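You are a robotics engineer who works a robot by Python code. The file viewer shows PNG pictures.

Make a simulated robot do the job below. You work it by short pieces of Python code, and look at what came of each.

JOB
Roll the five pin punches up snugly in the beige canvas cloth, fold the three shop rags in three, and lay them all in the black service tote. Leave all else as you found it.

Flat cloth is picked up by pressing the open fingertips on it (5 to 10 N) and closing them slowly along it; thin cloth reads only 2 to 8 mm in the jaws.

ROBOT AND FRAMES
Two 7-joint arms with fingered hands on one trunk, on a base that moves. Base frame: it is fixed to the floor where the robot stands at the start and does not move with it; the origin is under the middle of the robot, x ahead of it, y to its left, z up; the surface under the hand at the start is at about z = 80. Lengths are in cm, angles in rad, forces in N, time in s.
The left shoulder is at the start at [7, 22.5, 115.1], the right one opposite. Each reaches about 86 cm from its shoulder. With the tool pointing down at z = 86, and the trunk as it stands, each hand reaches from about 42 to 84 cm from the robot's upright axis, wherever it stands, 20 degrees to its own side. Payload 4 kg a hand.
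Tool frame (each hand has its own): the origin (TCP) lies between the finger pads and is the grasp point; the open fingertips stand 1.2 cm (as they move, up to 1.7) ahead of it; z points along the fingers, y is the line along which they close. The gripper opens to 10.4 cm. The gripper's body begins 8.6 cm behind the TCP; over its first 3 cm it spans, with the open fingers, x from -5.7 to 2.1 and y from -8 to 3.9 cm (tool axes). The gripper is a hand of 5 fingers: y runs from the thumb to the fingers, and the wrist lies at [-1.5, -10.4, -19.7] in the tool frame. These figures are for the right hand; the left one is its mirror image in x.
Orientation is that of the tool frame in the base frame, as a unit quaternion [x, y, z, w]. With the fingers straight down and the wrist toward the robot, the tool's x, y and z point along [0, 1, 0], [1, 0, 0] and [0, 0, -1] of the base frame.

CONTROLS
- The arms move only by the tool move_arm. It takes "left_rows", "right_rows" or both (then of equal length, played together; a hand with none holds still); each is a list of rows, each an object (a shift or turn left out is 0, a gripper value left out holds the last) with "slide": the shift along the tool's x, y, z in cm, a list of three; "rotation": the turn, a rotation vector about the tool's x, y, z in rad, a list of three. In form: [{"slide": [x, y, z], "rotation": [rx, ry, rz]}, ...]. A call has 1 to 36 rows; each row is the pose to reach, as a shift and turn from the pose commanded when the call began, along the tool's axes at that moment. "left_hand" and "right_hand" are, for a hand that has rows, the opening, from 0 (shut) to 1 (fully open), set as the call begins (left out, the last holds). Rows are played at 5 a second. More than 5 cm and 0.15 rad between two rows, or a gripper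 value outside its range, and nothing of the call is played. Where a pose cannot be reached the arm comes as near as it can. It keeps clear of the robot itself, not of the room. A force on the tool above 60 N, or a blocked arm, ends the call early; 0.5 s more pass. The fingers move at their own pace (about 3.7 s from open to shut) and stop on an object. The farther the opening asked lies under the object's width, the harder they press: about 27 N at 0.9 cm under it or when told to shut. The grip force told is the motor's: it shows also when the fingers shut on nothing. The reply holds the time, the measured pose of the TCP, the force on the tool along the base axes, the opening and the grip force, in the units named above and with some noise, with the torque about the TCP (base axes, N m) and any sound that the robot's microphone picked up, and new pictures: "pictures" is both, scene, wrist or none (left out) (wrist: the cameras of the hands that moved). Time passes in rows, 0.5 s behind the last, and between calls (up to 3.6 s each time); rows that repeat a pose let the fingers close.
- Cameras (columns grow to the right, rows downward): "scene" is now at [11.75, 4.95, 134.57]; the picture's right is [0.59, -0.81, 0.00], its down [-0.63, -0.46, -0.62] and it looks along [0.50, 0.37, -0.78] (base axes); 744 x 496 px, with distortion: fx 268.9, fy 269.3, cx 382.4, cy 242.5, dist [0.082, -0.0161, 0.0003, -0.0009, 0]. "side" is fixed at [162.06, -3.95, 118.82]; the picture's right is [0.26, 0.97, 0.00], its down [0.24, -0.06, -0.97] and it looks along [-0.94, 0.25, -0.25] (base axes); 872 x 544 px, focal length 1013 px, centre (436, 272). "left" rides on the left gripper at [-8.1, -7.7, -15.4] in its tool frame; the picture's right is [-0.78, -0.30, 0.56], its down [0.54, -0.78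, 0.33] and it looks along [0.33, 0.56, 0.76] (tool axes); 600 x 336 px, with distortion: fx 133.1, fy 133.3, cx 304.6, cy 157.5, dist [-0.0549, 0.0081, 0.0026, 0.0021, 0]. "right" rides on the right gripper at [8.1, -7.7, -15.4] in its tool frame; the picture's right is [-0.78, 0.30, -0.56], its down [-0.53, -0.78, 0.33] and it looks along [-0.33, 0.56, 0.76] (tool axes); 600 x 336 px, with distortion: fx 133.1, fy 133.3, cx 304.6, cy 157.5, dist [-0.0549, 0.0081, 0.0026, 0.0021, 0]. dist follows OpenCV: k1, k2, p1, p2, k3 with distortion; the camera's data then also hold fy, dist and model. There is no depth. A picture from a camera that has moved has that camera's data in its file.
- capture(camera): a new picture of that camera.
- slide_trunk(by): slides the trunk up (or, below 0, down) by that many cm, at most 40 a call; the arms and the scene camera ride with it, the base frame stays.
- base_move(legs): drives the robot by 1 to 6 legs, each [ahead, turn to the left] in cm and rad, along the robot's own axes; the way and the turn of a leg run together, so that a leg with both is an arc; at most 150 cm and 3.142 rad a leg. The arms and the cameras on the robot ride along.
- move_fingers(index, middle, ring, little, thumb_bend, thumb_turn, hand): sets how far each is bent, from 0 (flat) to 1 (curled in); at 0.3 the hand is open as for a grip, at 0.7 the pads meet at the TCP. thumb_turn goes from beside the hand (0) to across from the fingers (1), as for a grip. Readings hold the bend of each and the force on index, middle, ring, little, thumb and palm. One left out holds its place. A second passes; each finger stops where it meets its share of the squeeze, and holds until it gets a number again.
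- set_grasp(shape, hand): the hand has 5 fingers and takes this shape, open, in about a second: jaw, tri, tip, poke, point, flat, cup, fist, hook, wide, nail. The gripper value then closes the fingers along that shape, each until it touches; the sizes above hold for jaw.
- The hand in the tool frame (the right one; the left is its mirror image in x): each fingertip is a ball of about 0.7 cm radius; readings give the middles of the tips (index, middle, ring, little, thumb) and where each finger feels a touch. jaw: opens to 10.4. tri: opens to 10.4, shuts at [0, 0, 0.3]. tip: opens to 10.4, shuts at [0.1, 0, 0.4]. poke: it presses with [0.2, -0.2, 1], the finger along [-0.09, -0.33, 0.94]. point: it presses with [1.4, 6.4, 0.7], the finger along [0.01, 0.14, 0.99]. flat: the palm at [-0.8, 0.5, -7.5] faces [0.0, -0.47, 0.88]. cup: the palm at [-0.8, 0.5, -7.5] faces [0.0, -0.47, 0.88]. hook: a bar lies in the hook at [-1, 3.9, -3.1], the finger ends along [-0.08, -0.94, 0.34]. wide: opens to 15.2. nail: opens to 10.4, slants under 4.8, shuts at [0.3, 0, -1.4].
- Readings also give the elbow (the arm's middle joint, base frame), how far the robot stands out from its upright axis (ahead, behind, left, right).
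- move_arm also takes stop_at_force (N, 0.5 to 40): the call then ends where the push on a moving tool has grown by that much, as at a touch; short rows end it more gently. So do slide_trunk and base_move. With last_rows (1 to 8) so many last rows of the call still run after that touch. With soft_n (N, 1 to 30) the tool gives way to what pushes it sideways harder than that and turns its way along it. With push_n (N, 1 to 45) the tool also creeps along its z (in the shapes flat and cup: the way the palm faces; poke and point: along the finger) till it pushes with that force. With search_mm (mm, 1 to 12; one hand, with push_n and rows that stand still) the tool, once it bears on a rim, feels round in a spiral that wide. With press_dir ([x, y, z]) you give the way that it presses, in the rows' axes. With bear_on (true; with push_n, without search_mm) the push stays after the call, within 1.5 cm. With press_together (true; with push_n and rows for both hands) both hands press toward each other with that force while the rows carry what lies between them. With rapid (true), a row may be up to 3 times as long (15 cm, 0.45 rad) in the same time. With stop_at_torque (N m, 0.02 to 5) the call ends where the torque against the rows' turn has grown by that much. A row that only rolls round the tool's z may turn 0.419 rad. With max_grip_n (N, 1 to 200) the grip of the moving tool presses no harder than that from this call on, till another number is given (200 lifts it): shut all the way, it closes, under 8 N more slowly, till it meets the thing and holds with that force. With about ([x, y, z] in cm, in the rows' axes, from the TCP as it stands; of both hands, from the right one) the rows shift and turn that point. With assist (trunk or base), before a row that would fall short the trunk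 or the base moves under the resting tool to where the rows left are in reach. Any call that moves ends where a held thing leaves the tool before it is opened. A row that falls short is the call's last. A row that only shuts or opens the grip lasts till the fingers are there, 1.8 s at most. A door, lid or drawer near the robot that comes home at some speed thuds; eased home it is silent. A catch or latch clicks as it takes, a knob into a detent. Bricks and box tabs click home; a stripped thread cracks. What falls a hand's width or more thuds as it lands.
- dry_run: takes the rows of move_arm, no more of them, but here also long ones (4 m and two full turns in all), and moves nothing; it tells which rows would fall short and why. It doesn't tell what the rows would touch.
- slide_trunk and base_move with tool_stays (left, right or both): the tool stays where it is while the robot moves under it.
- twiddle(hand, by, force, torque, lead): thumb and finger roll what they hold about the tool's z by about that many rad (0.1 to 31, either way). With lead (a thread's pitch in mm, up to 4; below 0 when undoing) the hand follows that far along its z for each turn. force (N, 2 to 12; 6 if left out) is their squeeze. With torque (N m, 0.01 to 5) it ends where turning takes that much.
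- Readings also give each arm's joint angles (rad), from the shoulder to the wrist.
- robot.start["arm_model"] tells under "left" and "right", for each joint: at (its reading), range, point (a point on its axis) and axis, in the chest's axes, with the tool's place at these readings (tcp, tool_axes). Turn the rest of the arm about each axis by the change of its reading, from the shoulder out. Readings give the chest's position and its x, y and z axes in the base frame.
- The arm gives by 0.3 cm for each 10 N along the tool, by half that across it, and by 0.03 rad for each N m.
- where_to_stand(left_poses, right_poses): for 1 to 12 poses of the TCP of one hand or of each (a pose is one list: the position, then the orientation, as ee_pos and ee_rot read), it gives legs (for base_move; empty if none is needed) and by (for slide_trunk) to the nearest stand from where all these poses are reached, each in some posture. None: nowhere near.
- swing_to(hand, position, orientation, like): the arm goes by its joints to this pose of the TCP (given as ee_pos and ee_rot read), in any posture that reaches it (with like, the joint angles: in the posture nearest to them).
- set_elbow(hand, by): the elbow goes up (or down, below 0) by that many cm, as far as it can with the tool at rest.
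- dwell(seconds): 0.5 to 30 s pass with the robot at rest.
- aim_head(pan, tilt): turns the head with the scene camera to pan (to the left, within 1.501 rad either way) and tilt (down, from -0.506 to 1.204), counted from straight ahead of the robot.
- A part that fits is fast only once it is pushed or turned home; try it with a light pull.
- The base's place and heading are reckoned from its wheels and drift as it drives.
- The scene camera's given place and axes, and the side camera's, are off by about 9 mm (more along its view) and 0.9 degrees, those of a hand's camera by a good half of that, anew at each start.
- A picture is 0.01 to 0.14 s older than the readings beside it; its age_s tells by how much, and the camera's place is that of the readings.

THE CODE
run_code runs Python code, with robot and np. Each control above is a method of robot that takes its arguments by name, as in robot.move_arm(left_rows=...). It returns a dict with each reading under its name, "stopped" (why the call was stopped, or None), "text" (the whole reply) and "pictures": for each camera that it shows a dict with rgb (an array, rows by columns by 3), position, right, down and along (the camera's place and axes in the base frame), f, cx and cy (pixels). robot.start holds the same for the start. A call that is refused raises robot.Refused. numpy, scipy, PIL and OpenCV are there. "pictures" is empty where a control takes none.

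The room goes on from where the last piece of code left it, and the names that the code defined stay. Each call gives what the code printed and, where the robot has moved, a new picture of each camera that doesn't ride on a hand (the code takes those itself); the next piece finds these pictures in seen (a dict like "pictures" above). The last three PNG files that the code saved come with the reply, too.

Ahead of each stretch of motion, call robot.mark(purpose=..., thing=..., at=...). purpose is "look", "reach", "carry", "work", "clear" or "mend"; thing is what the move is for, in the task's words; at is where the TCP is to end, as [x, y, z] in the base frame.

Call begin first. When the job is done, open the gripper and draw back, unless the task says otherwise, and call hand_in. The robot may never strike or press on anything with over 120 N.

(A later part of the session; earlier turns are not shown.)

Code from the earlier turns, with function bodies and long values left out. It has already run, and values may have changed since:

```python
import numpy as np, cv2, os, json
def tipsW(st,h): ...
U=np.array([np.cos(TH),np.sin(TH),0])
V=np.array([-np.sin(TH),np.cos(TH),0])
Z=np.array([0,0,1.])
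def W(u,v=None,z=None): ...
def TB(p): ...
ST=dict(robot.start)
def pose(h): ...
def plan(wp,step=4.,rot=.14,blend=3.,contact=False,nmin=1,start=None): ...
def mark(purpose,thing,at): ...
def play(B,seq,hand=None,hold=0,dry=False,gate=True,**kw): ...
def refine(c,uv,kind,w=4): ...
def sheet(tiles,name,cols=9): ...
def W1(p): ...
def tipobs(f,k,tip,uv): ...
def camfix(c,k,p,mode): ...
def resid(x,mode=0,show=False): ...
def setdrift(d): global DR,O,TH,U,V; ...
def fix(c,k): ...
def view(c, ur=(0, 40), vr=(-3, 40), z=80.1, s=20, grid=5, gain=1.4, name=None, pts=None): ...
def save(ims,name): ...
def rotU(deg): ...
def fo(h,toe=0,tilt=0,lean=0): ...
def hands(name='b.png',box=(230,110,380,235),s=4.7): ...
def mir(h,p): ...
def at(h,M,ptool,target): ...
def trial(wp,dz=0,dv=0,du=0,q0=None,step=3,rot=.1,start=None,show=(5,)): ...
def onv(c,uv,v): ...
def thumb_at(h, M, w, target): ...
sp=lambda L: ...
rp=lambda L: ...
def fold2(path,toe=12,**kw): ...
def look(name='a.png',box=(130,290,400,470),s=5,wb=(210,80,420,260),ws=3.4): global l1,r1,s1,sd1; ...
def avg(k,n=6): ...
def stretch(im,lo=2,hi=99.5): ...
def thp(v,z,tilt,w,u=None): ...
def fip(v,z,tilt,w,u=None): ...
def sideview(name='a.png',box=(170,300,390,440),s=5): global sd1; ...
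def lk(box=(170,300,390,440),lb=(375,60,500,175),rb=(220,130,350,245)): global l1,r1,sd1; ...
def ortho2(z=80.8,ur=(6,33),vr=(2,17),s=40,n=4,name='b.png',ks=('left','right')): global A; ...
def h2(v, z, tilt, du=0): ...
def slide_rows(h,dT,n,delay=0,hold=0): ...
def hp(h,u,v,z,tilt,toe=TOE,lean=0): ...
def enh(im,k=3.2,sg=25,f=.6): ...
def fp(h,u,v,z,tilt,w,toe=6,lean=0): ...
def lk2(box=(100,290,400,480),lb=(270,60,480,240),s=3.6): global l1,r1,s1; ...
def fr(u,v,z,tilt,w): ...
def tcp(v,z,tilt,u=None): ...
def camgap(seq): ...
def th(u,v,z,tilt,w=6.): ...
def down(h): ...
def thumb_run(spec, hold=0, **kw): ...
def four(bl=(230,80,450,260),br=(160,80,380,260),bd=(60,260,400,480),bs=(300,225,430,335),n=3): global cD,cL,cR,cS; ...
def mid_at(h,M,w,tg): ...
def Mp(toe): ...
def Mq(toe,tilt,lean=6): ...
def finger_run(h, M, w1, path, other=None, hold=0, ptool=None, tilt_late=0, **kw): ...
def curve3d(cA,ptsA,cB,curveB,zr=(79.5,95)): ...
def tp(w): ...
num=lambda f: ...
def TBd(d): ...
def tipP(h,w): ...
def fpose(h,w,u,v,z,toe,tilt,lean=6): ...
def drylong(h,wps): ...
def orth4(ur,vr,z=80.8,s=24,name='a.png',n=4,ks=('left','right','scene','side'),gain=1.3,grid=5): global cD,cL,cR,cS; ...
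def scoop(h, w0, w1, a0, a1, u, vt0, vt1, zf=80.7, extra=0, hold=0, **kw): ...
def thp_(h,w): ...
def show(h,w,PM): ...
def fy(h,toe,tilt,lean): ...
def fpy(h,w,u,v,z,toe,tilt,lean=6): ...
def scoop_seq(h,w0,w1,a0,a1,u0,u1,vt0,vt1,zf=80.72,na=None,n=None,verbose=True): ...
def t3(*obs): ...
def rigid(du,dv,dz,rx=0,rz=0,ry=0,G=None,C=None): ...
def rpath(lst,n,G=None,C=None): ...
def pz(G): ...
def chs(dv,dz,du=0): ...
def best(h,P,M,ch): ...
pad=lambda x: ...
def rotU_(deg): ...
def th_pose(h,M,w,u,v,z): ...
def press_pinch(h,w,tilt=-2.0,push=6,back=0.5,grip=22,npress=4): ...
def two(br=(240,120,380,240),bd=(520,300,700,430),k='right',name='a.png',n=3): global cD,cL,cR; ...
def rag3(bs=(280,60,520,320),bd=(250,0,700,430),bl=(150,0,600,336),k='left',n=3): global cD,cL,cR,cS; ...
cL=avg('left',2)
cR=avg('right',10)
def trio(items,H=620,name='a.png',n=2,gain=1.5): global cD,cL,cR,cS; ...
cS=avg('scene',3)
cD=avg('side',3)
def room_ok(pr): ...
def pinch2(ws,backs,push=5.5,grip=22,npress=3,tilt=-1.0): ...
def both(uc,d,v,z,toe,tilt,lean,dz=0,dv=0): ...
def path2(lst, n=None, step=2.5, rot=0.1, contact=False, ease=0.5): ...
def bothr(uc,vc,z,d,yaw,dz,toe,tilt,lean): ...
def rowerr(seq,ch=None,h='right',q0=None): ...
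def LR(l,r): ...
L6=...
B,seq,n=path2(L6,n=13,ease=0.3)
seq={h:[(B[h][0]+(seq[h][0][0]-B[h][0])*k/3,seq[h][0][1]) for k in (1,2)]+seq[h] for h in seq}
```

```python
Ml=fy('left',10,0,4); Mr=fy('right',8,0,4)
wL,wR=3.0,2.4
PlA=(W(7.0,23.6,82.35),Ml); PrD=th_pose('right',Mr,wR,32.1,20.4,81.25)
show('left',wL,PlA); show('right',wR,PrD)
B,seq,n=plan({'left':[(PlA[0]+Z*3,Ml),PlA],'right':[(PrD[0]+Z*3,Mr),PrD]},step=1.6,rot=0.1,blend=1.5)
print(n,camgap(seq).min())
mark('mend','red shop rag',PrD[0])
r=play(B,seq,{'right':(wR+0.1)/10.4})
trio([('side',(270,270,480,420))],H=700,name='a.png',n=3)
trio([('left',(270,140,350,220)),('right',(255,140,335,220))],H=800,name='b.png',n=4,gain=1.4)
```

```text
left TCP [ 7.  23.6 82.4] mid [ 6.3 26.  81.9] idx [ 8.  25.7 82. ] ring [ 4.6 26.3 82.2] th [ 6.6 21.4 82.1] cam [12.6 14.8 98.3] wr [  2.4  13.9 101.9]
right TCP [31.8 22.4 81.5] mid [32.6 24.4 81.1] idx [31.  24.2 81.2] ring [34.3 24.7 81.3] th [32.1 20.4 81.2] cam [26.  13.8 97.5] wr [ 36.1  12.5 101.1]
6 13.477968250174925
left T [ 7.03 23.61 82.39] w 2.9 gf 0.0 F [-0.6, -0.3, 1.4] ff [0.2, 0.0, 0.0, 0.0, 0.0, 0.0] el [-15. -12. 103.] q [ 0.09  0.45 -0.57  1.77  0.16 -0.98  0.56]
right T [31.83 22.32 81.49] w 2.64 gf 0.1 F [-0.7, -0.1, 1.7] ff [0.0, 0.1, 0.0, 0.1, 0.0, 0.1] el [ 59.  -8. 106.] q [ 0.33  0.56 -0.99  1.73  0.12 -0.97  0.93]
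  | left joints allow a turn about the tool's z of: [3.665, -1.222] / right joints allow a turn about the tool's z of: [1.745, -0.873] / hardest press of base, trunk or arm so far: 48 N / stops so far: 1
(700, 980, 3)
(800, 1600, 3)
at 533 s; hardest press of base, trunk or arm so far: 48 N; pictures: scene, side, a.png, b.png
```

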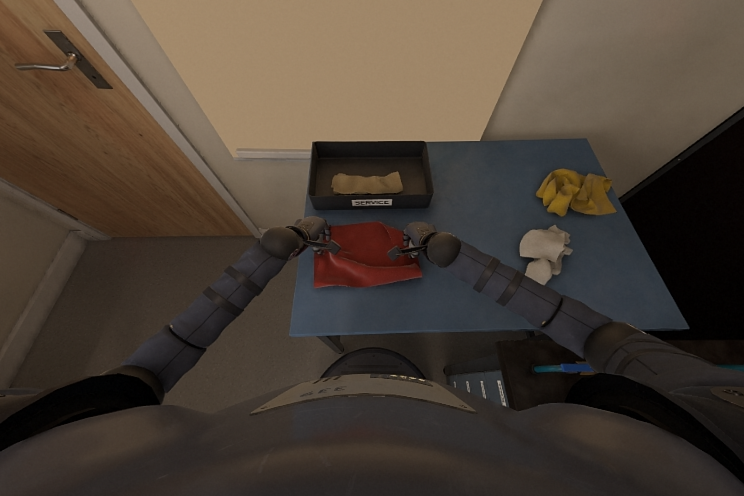

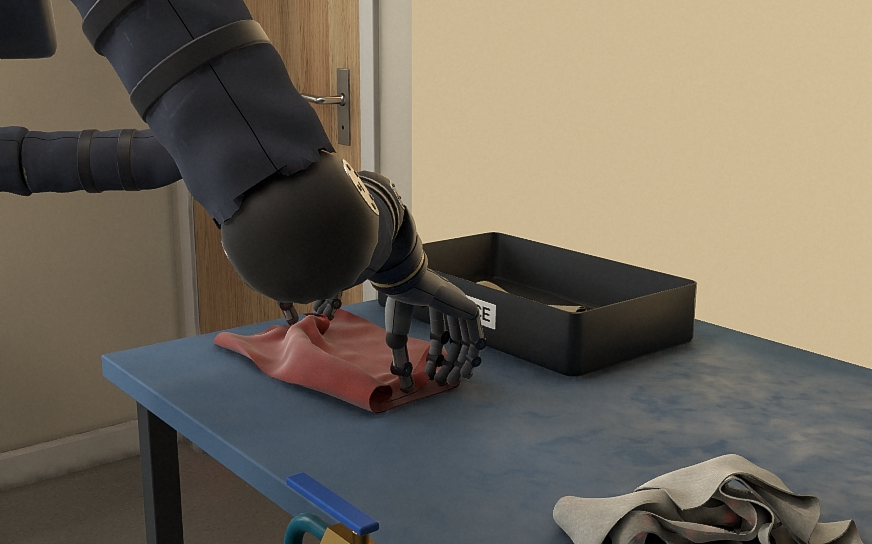

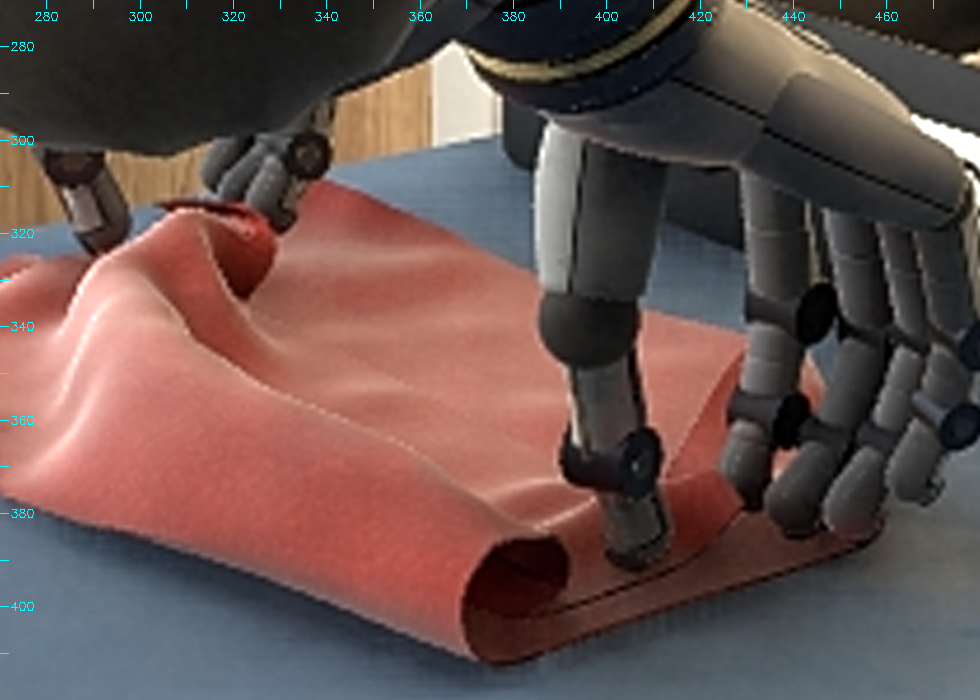

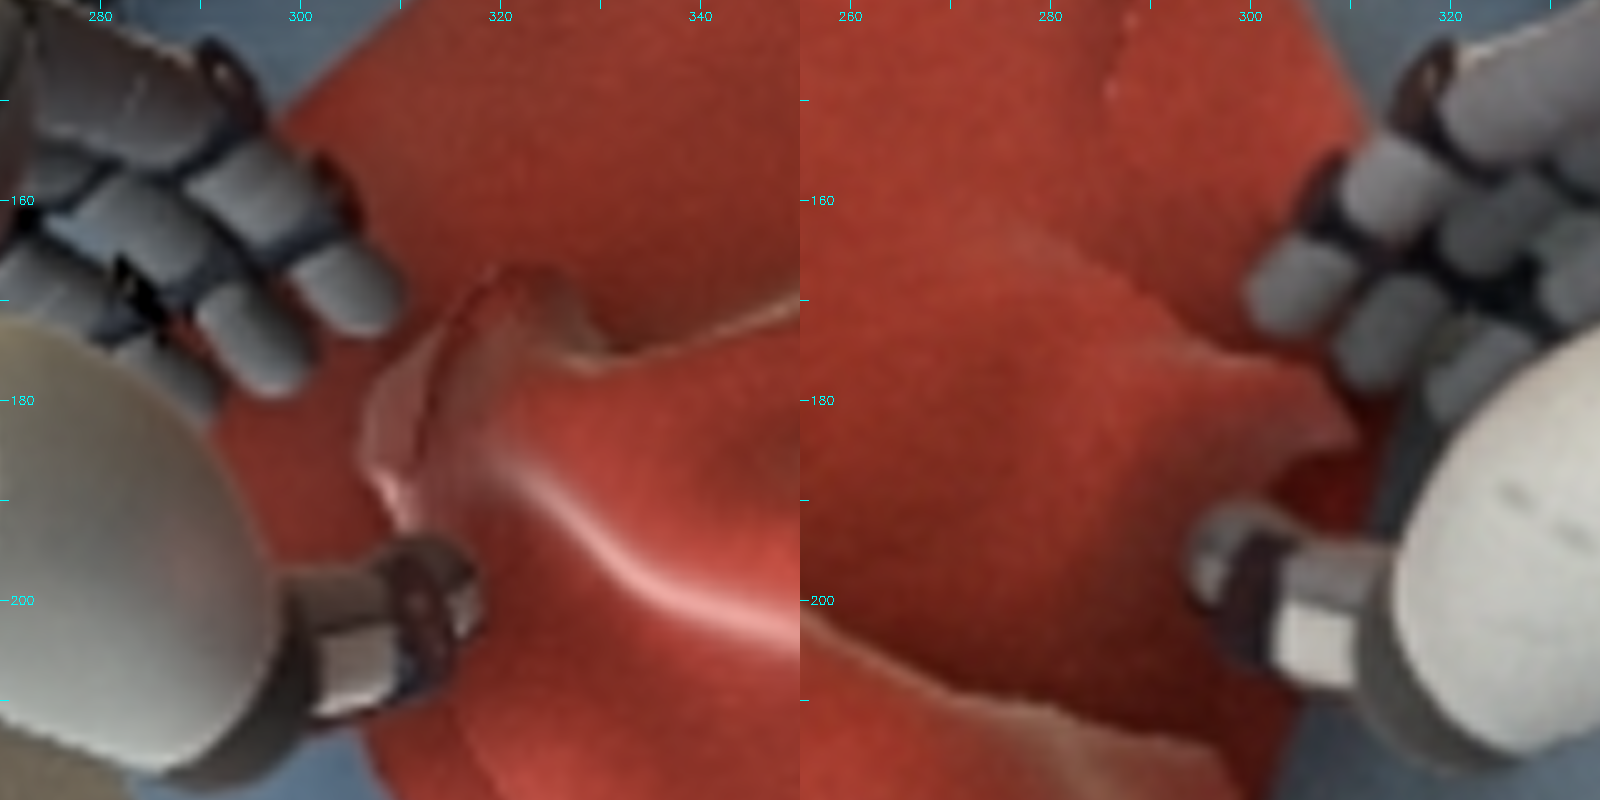

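```python
pl,Ml0=pose('left'); pr_,Mr0=pose('right')
Bc={'left':(pl,Ml0),'right':(pr_,Mr0)}
k=np.minimum(np.arange(1,9)/5,1)
seq={'left':[(pl+U*0.4*t-Z*0.1*t,Ml0) for t in k],'right':[(pr_-Mr0[:,1]*0.6*t-U*0.15*t-Z*0.08*min(1,3*t),Mr0) for t in k]}
mark('mend','red shop rag',seq['right'][-1][0])
r=play(Bc,seq,{'left':0,'right':0},max_grip_n=14)
L7=[LR((7.4,22.6,84.6,10,-2,4),(31.7,21,84,8,-2,4)),LR((7.5,20,87.5,12,-5,5),(31.9,19.2,87,10,-5,5))]
B,seq,n=path2(L7,step=1.4)
r=play(B,seq)
trio([('side',(200,240,480,430))],H=700,name='a.png',n=3)
trio([('left',(270,100,440,260)),('right',(165,100,335,260))],H=800,name='b.png',n=4,gain=1.4)
```

```text
left T [ 7.44 23.61 82.36] w 0.0 gf 14.0 F [-0.3, 0.4, 1.9] ff [0.0, 0.1, 0.0, 0.1, 0.0, 0.0] el [-15. -12. 103.] q [ 0.09  0.44 -0.58  1.77  0.16 -0.99  0.56]
right T [31.82 21.73 81.45] w 0.0 gf 14.1 F [-0.2, -0.9, 1.6] ff [0.0, 0.0, 0.1, 0.0, 0.0, 0.0] el [ 59.  -8. 106.] q [ 0.31  0.56 -0.99  1.75  0.11 -0.98  0.93]
  | left joints allow a turn about the tool's z of: [3.665, -1.222] / right joints allow a turn about the tool's z of: [1.745, -0.873] / hardest press of base, trunk or arm so far: 48 N / stops so far: 1
left T [ 7.5  20.01 87.5 ] w 0.0 gf 14.1 F [-1.2, -0.1, 1.5] ff [0.1, 0.0, 0.0, 0.0, 0.0, 0.0] el [-18. -15. 104.] q [-0.03  0.52 -0.54  2.03  0.13 -1.03  0.59]
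right T [31.87 19.22 87.  ] w 0.0 gf 14.3 F [-0.8, -0.5, -0.4] ff [0.1, 0.0, 0.0, 0.1, 0.0, 0.0] el [ 62. -11. 107.] q [ 0.25  0.66 -0.95  2.    0.06 -1.03  0.96]
  | left joints allow a turn about the tool's z of: [4.189, -1.222] / right joints allow a turn about the tool's z of: [1.745, -1.047] / hardest press of base, trunk or arm so far: 48 N / stops so far: 1
(700, 1031, 3)
(800, 1700, 3)
at 537 s; hardest press of base, trunk or arm so far: 48 N; pictures: scene, side, a.png, b.png
```

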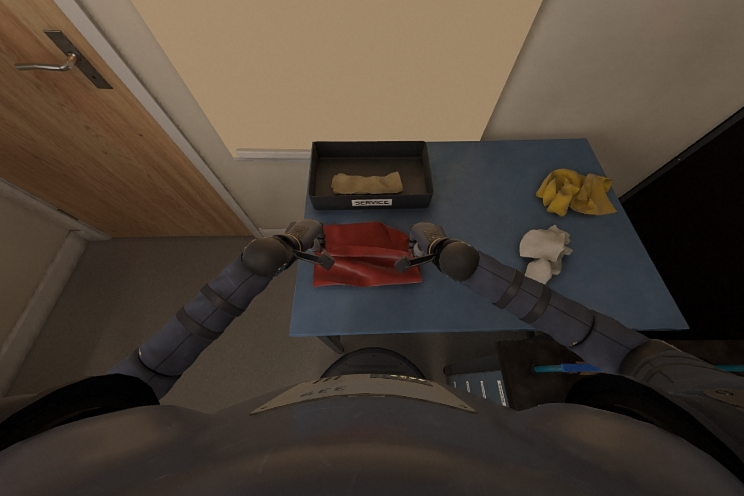

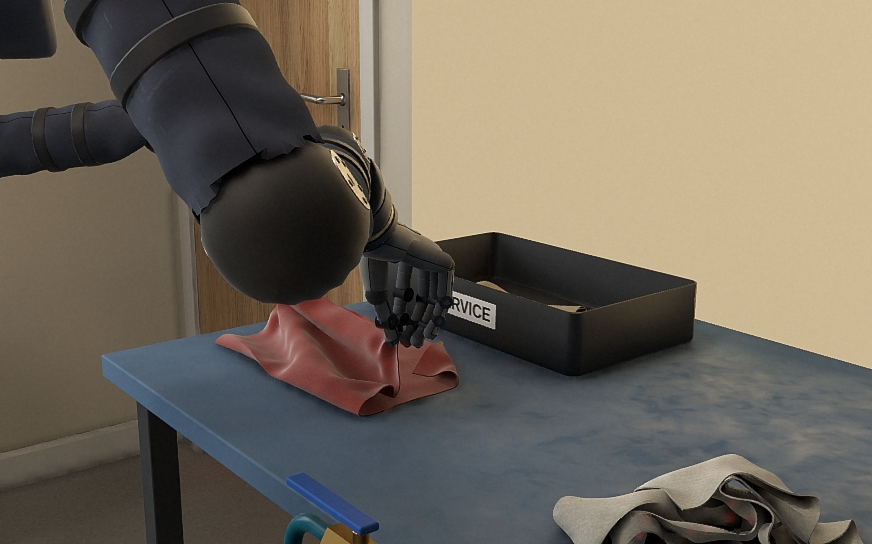

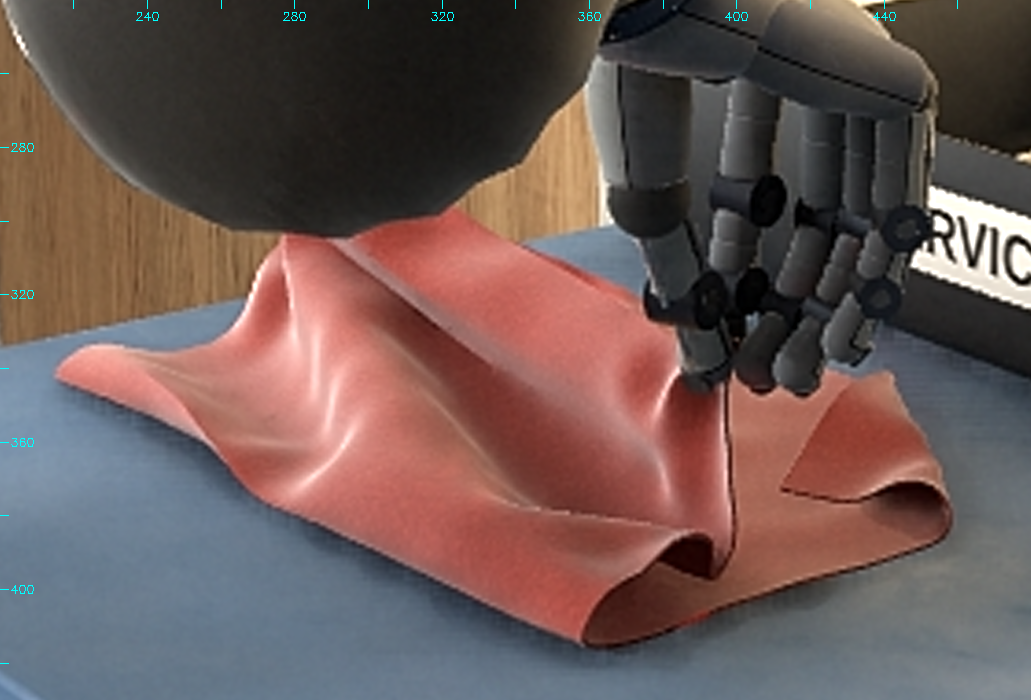

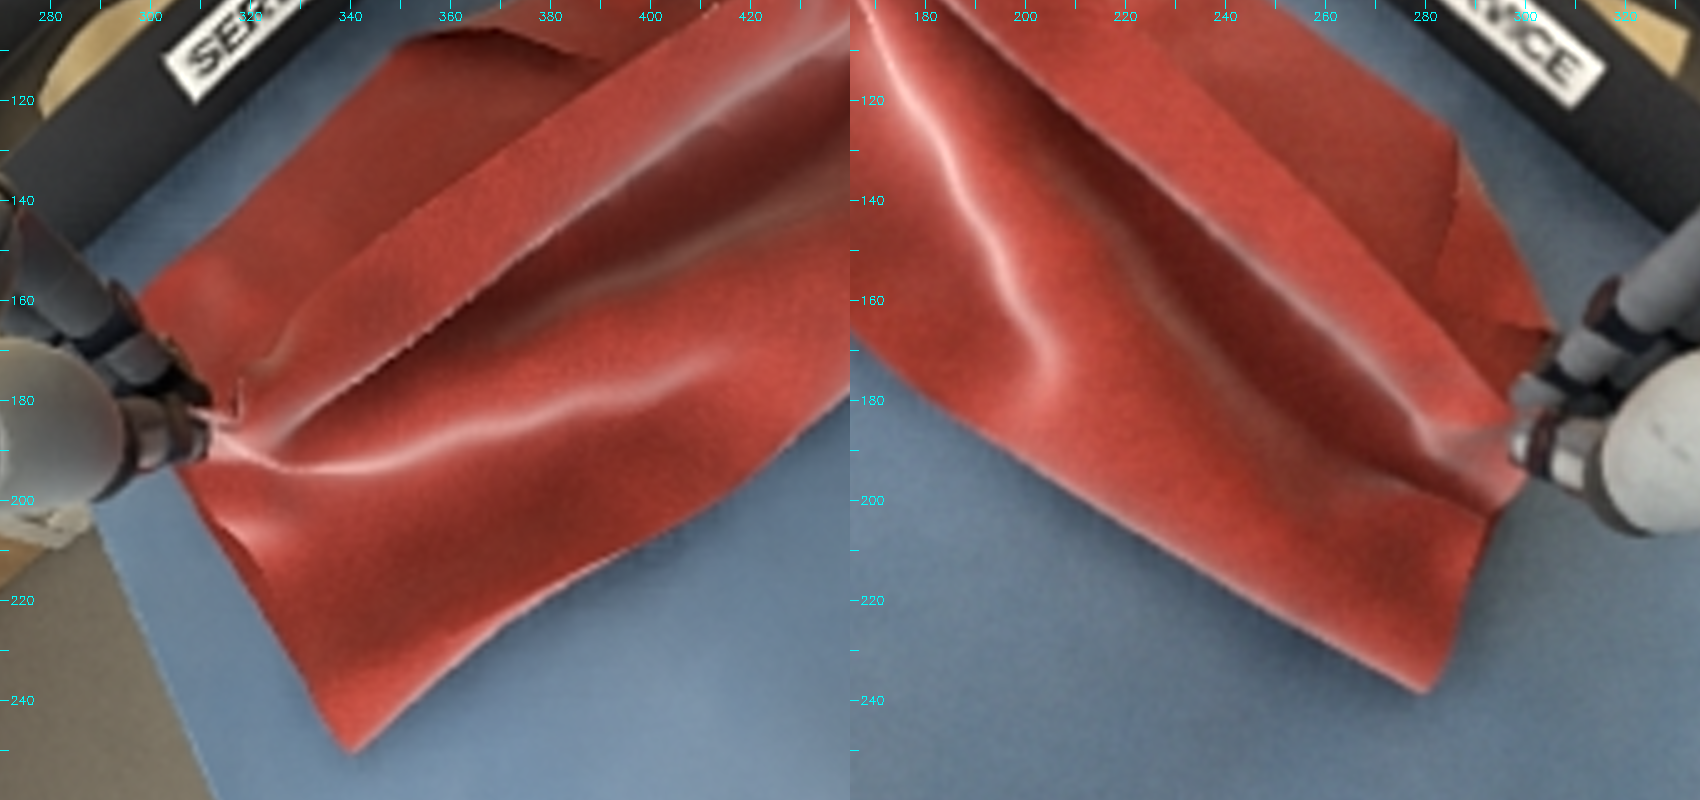

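```python
L8=[LR((7.7,14.5,91,14,-9,7),(32.4,15.5,93,13,-9,7)),LR((7.9,10.5,91,15,-10,8),(32.7,12.5,93.2,14,-10,8)),LR((8.0,7.8,89.6,15,-10,8),(32.9,10.3,91.5,14,-9,8))]
B,seq,n=path2(L8,step=1.6)
print(n,camgap(seq).min(),np.round([np.linalg.norm(a[0]-b[0]) for a,b in zip(seq['left'],seq['right'])],1))
mark('mend','red shop rag',L8[-1]['right'][0])
r=play(B,seq)
orth4((-2,42),(2,40),z=80.6,s=19,name='a.png')
trio([('side',(170,240,480,430))],H=700,name='b.png',n=3)
```

```text
11 14.956873223343228 [24.4 24.5 24.6 24.7 24.8 24.8 24.9 25.  25.  25.1 25.1]
left T [ 8.03  7.78 89.55] w 0.0 gf 13.9 F [-0.7, -0.2, 1.9] ff [0.1, 0.0, 0.1, 0.1, 0.0, 0.0] el [-21. -27. 108.] q [-0.47  0.63 -0.5   2.33 -0.13 -0.83  0.7 ]
right T [32.88 10.24 91.51] w 0.0 gf 14.0 F [-1.3, 0.0, 1.5] ff [0.0, 0.0, 0.0, 0.0, 0.1, 0.1] el [ 67. -17. 111.] q [ 0.01  0.88 -0.92  2.32 -0.11 -0.96  1.07]
  | left joints allow a turn about the tool's z of: [5.236, -1.047] / right joints allow a turn about the tool's z of: [1.745, -1.047] / hardest press of base, trunk or arm so far: 48 N / stops so far: 1
(700, 1142, 3)
at 540 s; hardest press of base, trunk or arm so far: 48 N; pictures: scene, side, a.png, b.png
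```

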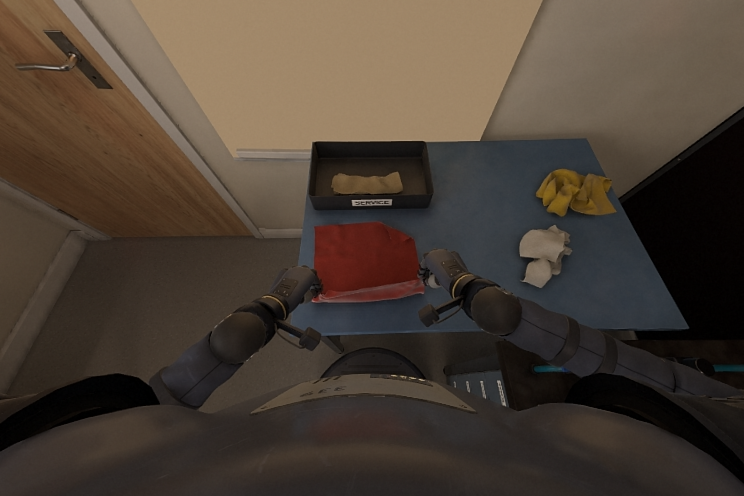

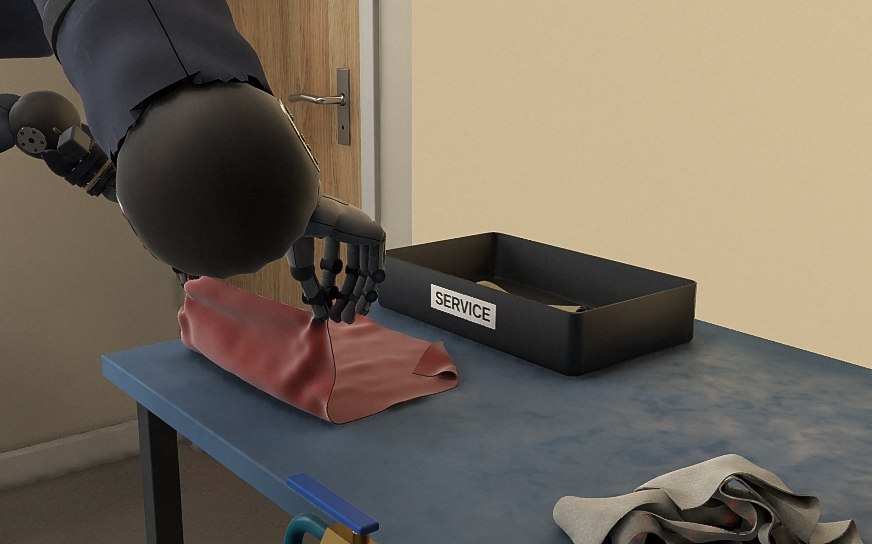

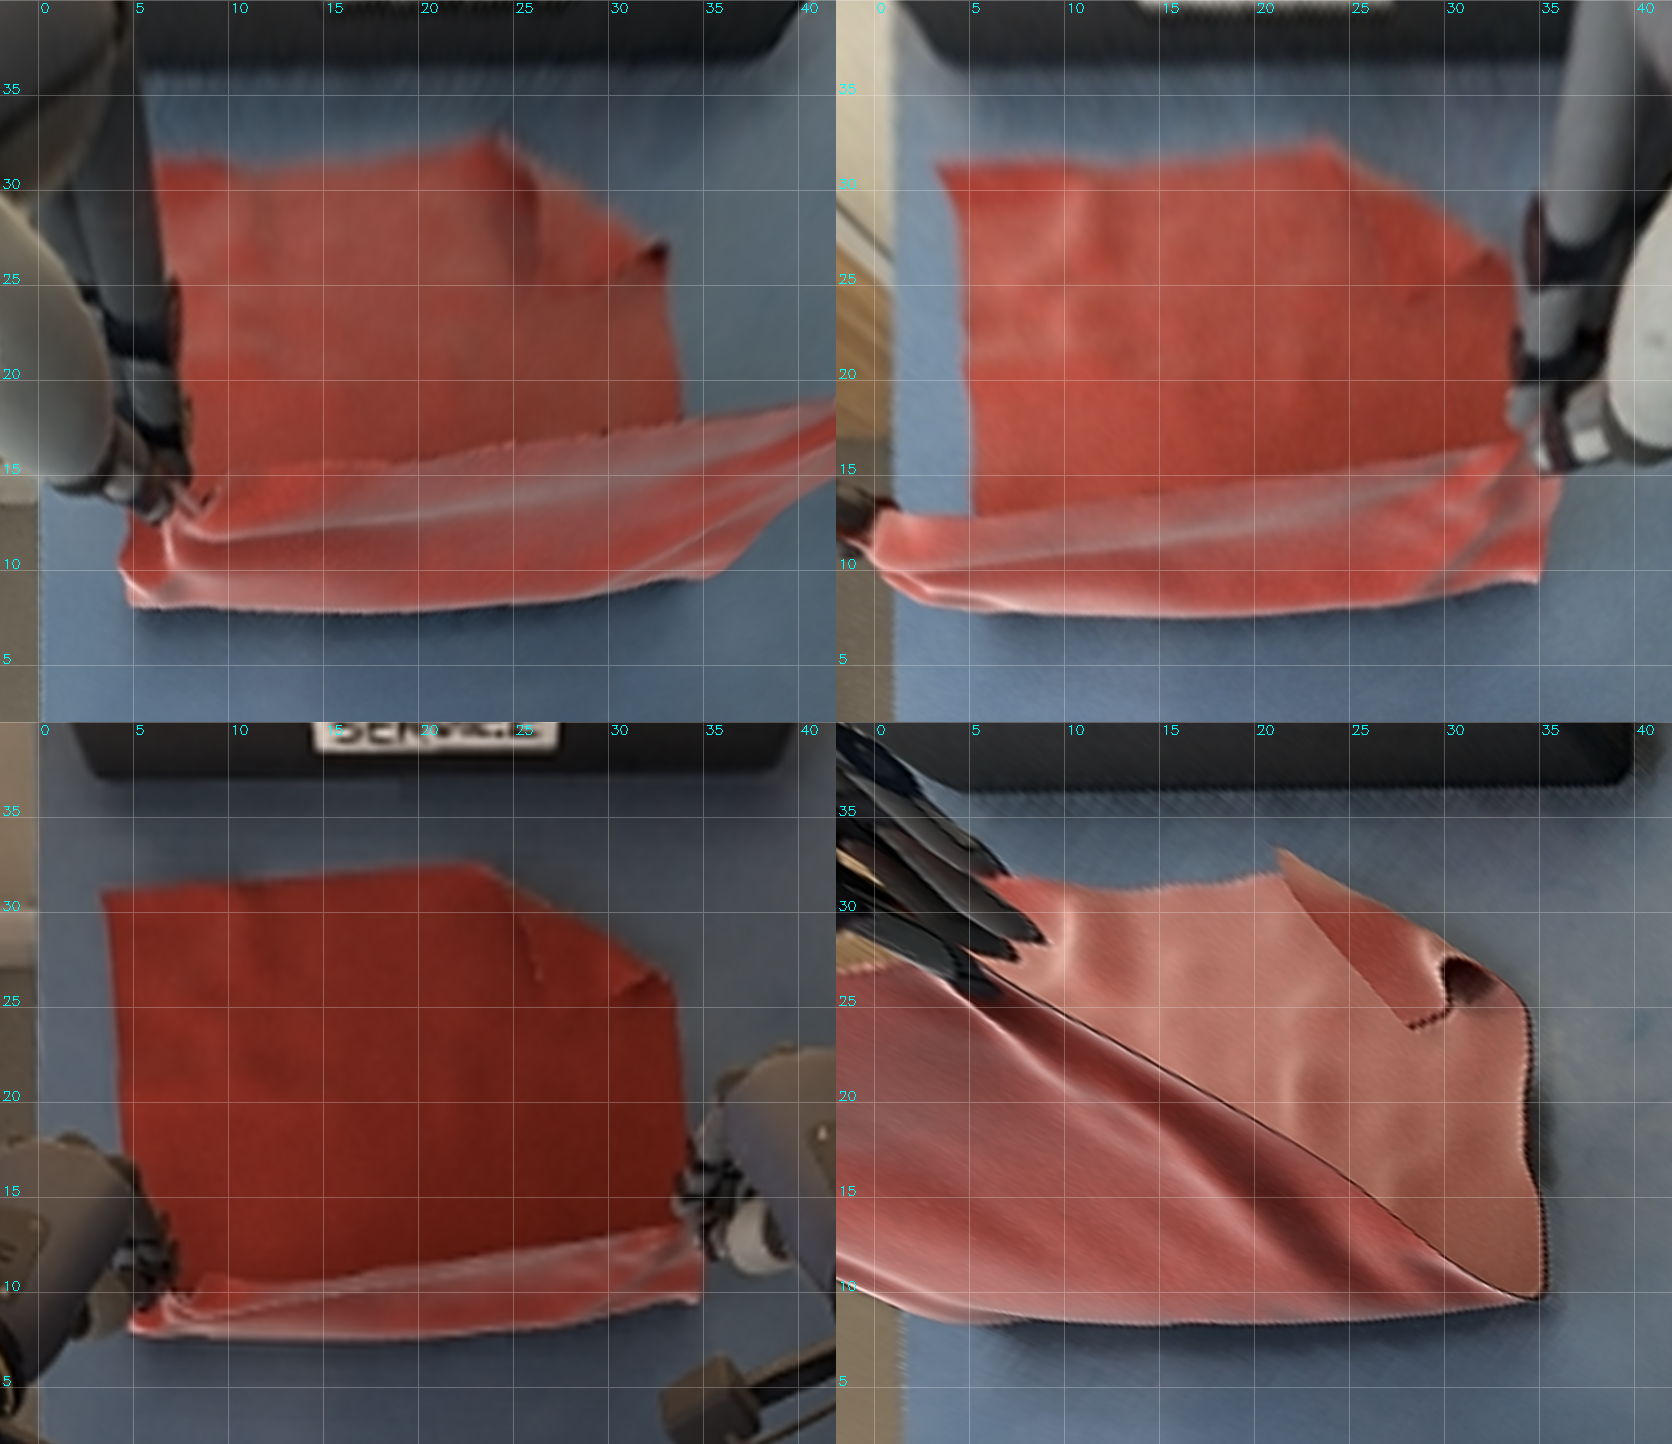

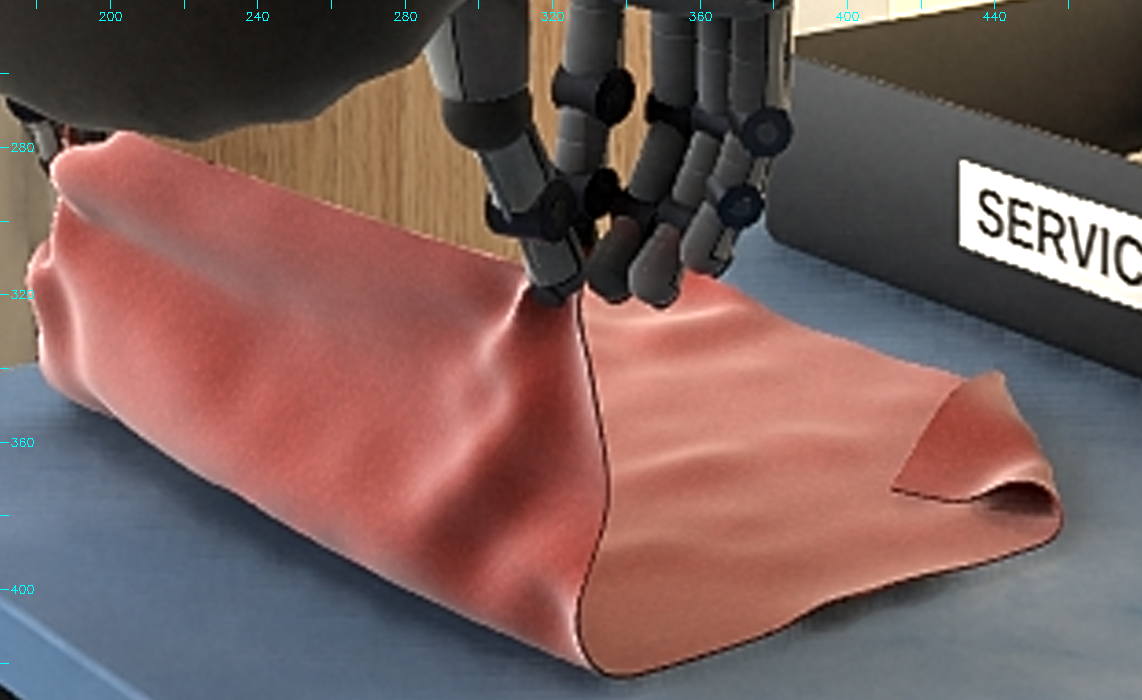

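```python
L9=[LR((7.7,13.5,86.3,12,-5,6),(32.5,15.7,87.3,11,-5,6)),LR((7.3,18.6,82.6,8,-2,5),(32.0,20.4,82.8,10,-2,5)),LR((7.3,19.1,81.9,7,-2,5),(32.0,20.9,81.8,10,-2,5))]
B,seq,n=path2(L9,step=1.6)
print(n,camgap(seq).min(),np.round([np.linalg.norm(a[0]-b[0]) for a,b in zip(seq['left'],seq['right'])],1))
mark('work','red shop rag',L9[-1]['right'][0])
r=play(B,seq)
orth4((-2,42),(2,40),z=80.6,s=19,name='a.png')
trio([('side',(170,270,480,440))],H=700,name='b.png',n=3)
```

```text
11 13.921090398012792 [25.  25.  25.  25.  24.9 24.9 24.8 24.8 24.8 24.8 24.8]
left T [ 7.3  19.08 81.86] w 0.0 gf 13.6 F [1.0, -0.4, 1.4] ff [0.1, 0.1, 0.1, 0.0, 0.0, 0.0] el [-15. -17. 103.] q [-0.08  0.45 -0.55  1.88  0.02 -0.95  0.66]
right T [32.01 20.87 81.68] w 0.0 gf 14.3 F [-0.9, -0.1, 3.0] ff [0.0, 0.0, 0.0, 0.0, 0.0, 0.1] el [ 60. -10. 106.] q [ 0.27  0.59 -0.97  1.78  0.09 -0.92  0.93]
  | left joints allow a turn about the tool's z of: [4.189, -1.047] / right joints allow a turn about the tool's z of: [1.745, -0.873] / hardest press of base, trunk or arm so far: 48 N / stops so far: 1
(699, 1276, 3)
at 542 s; hardest press of base, trunk or arm so far: 48 N; pictures: scene, side, a.png, b.png
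```

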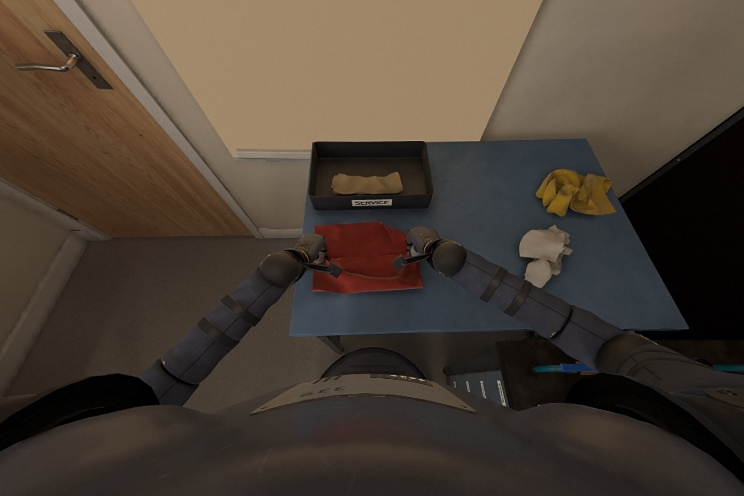

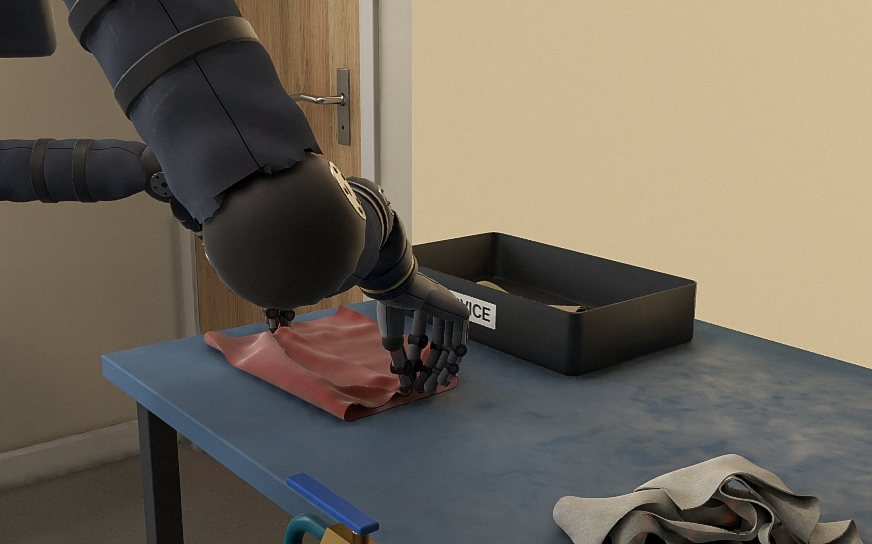

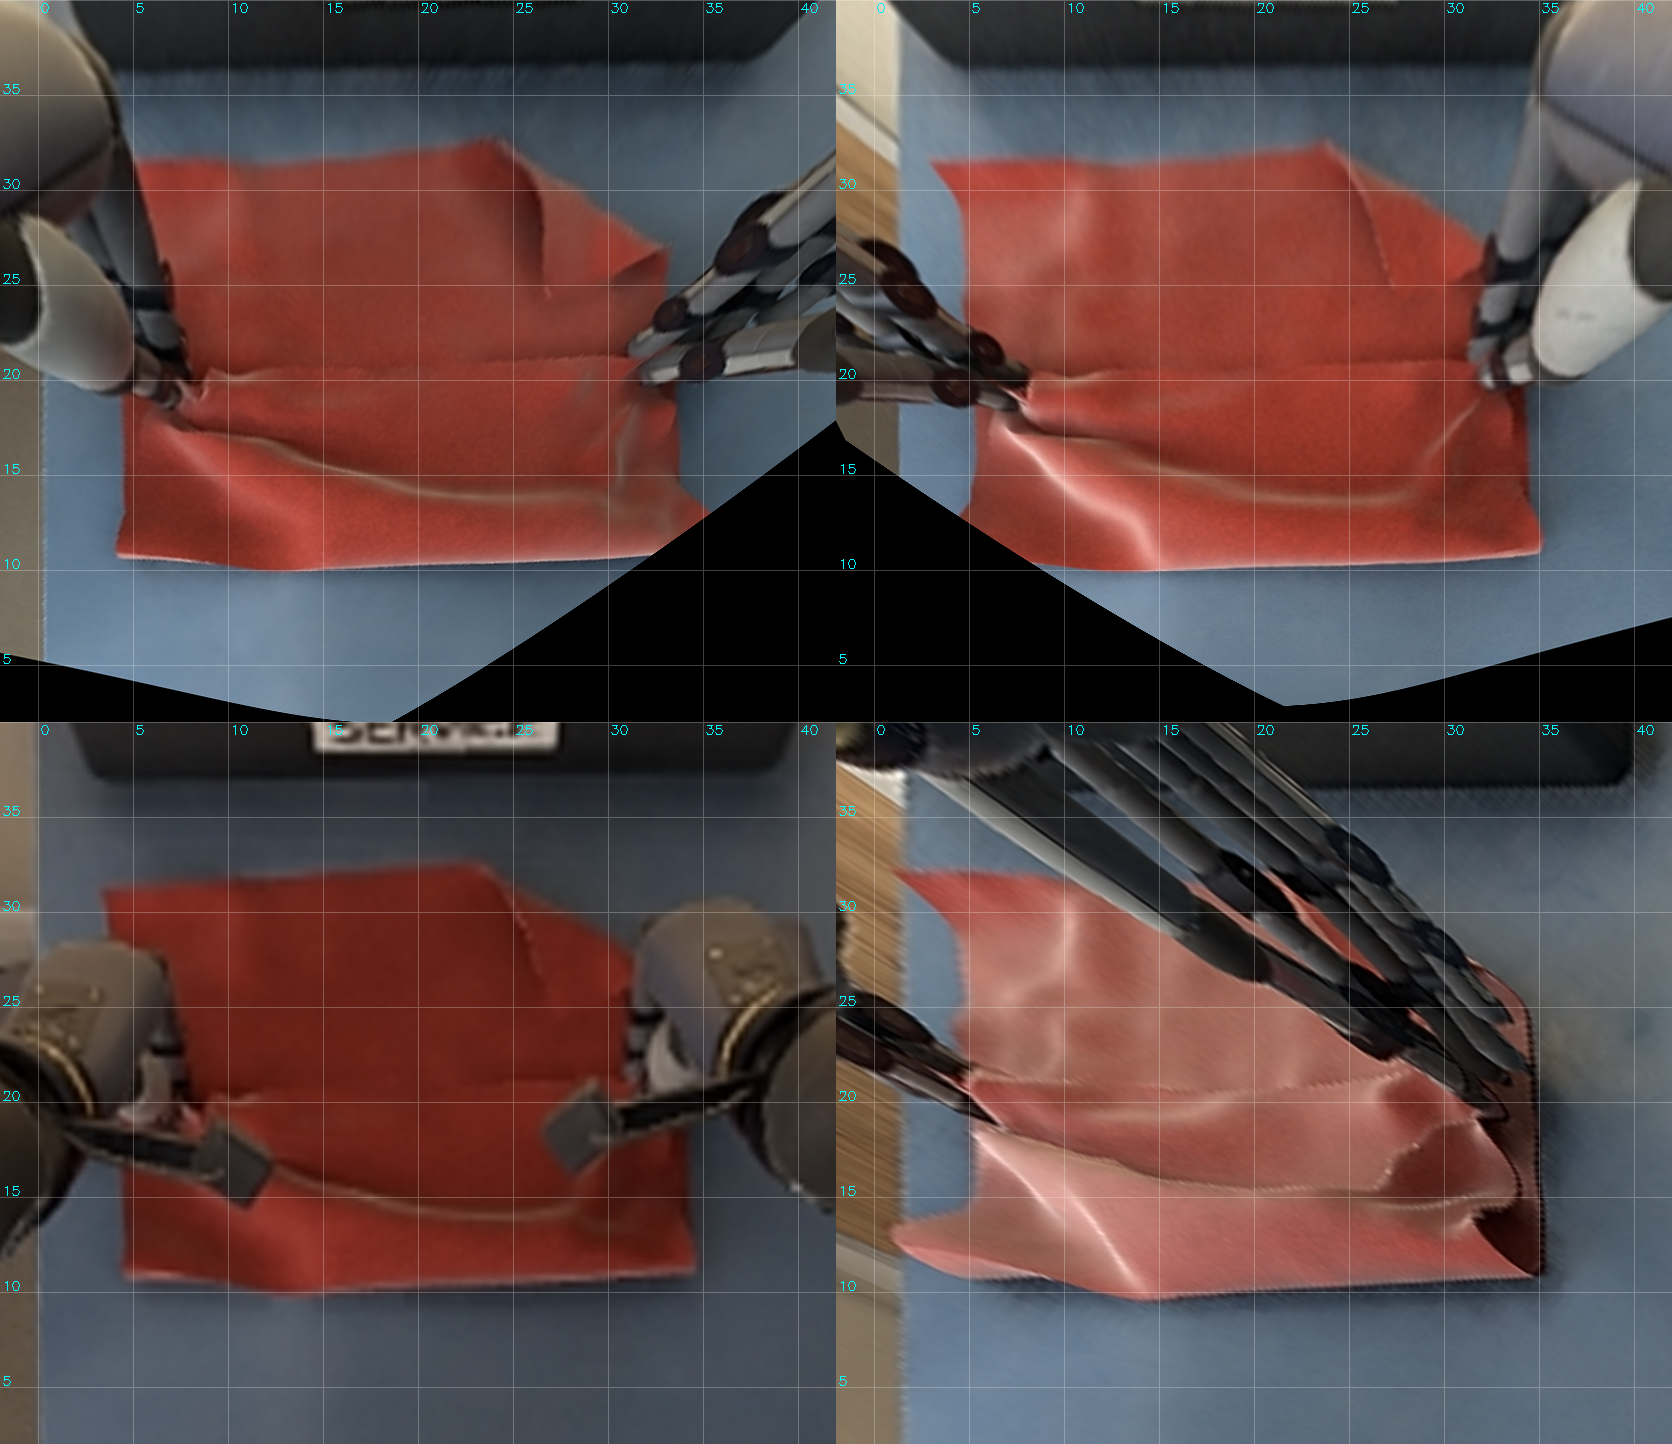

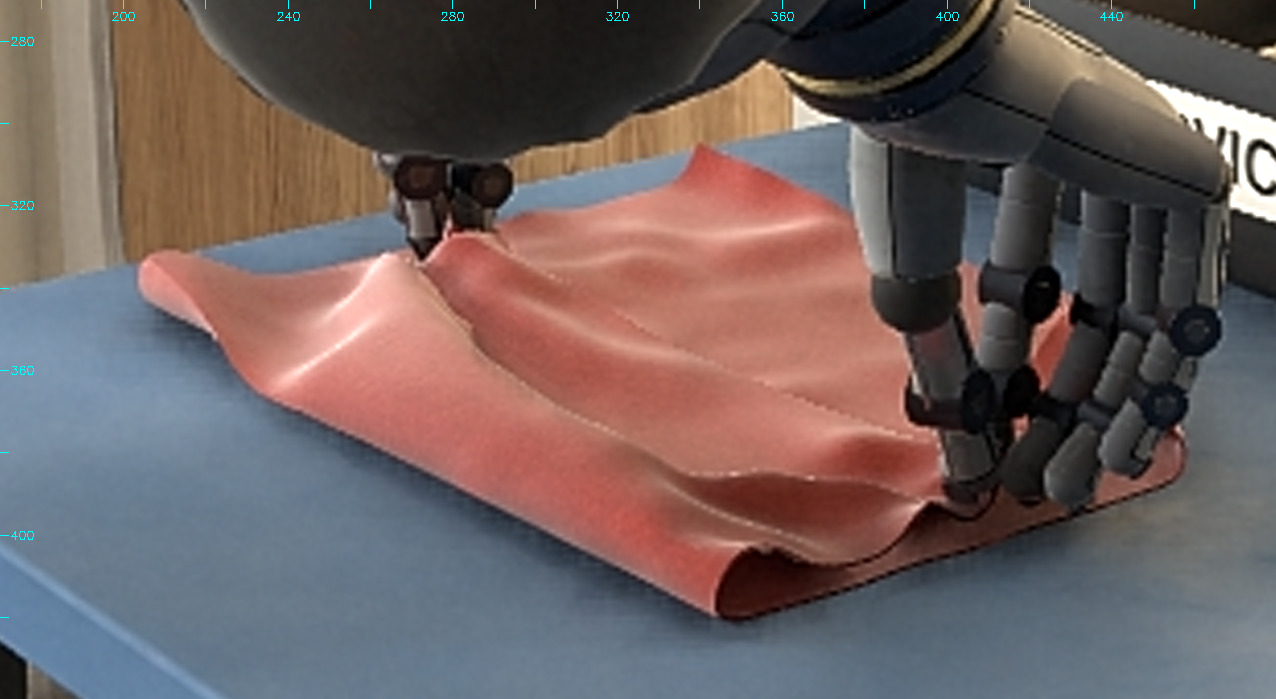

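```python
pl,Ml0=pose('left'); pr_,Mr0=pose('right')
Bc={'left':(pl,Ml0),'right':(pr_,Mr0)}
k=np.minimum(np.arange(1,9)/7,1)
seq={'left':[(pl+V*0.2*t+Z*0.25*np.sin(np.pi*t)-Z*0.2*t,Ml0) for t in k],'right':[(pr_+V*0.1*t-U*0.2*t+Z*0.25*np.sin(np.pi*t)-Z*0.05*t,Mr0) for t in k]}
mark('reach','red shop rag',seq['right'][-1][0])
r=play(Bc,seq,{'left':3.6/10.4,'right':3.4/10.4})
for h in('left','right'): print(h,[TB(p).round(2) for p in tipsW(ST,h)])
trio([('side',(230,290,480,430))],H=700,name='a.png',n=3)
trio([('left',(265,135,365,235)),('right',(240,135,340,235))],H=800,name='b.png',n=4,gain=1.4)
```

```text
left T [ 7.32 19.3  81.61] w 3.71 gf 0.0 F [-0.9, 0.0, 0.1] ff [0.1, 0.1, 0.0, 0.0, 0.0, 0.1] el [-15. -16. 103.] q [-0.07  0.44 -0.55  1.87  0.02 -0.94  0.66]
right T [31.85 20.97 81.7 ] w 3.48 gf 0.1 F [0.4, -2.0, 1.5] ff [0.0, 0.0, 0.0, 0.0, 0.0, 0.1] el [ 60.  -9. 106.] q [ 0.28  0.59 -0.97  1.78  0.1  -0.92  0.92]
  | left joints allow a turn about the tool's z of: [4.189, -1.047] / right joints allow a turn about the tool's z of: [1.745, -0.873] / hardest press of base, trunk or arm so far: 48 N / stops so far: 1
left [array([ 8.27, 21.68, 81.35]), array([ 6.66, 21.94, 81.14]), array([ 4.87, 22.22, 81.36]), array([ 3.32, 22.5 , 82.57]), array([ 7.13, 16.73, 81.31])]
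right [array([30.79, 23.28, 81.57]), array([32.43, 23.51, 81.3 ]), array([34.02, 23.92, 81.56]), array([35.65, 24.26, 82.64]), array([32.31, 18.48, 81.35])]
(700, 1250, 3)
(800, 1600, 3)
at 544 s; hardest press of base, trunk or arm so far: 48 N; pictures: scene, side, a.png, b.png
```

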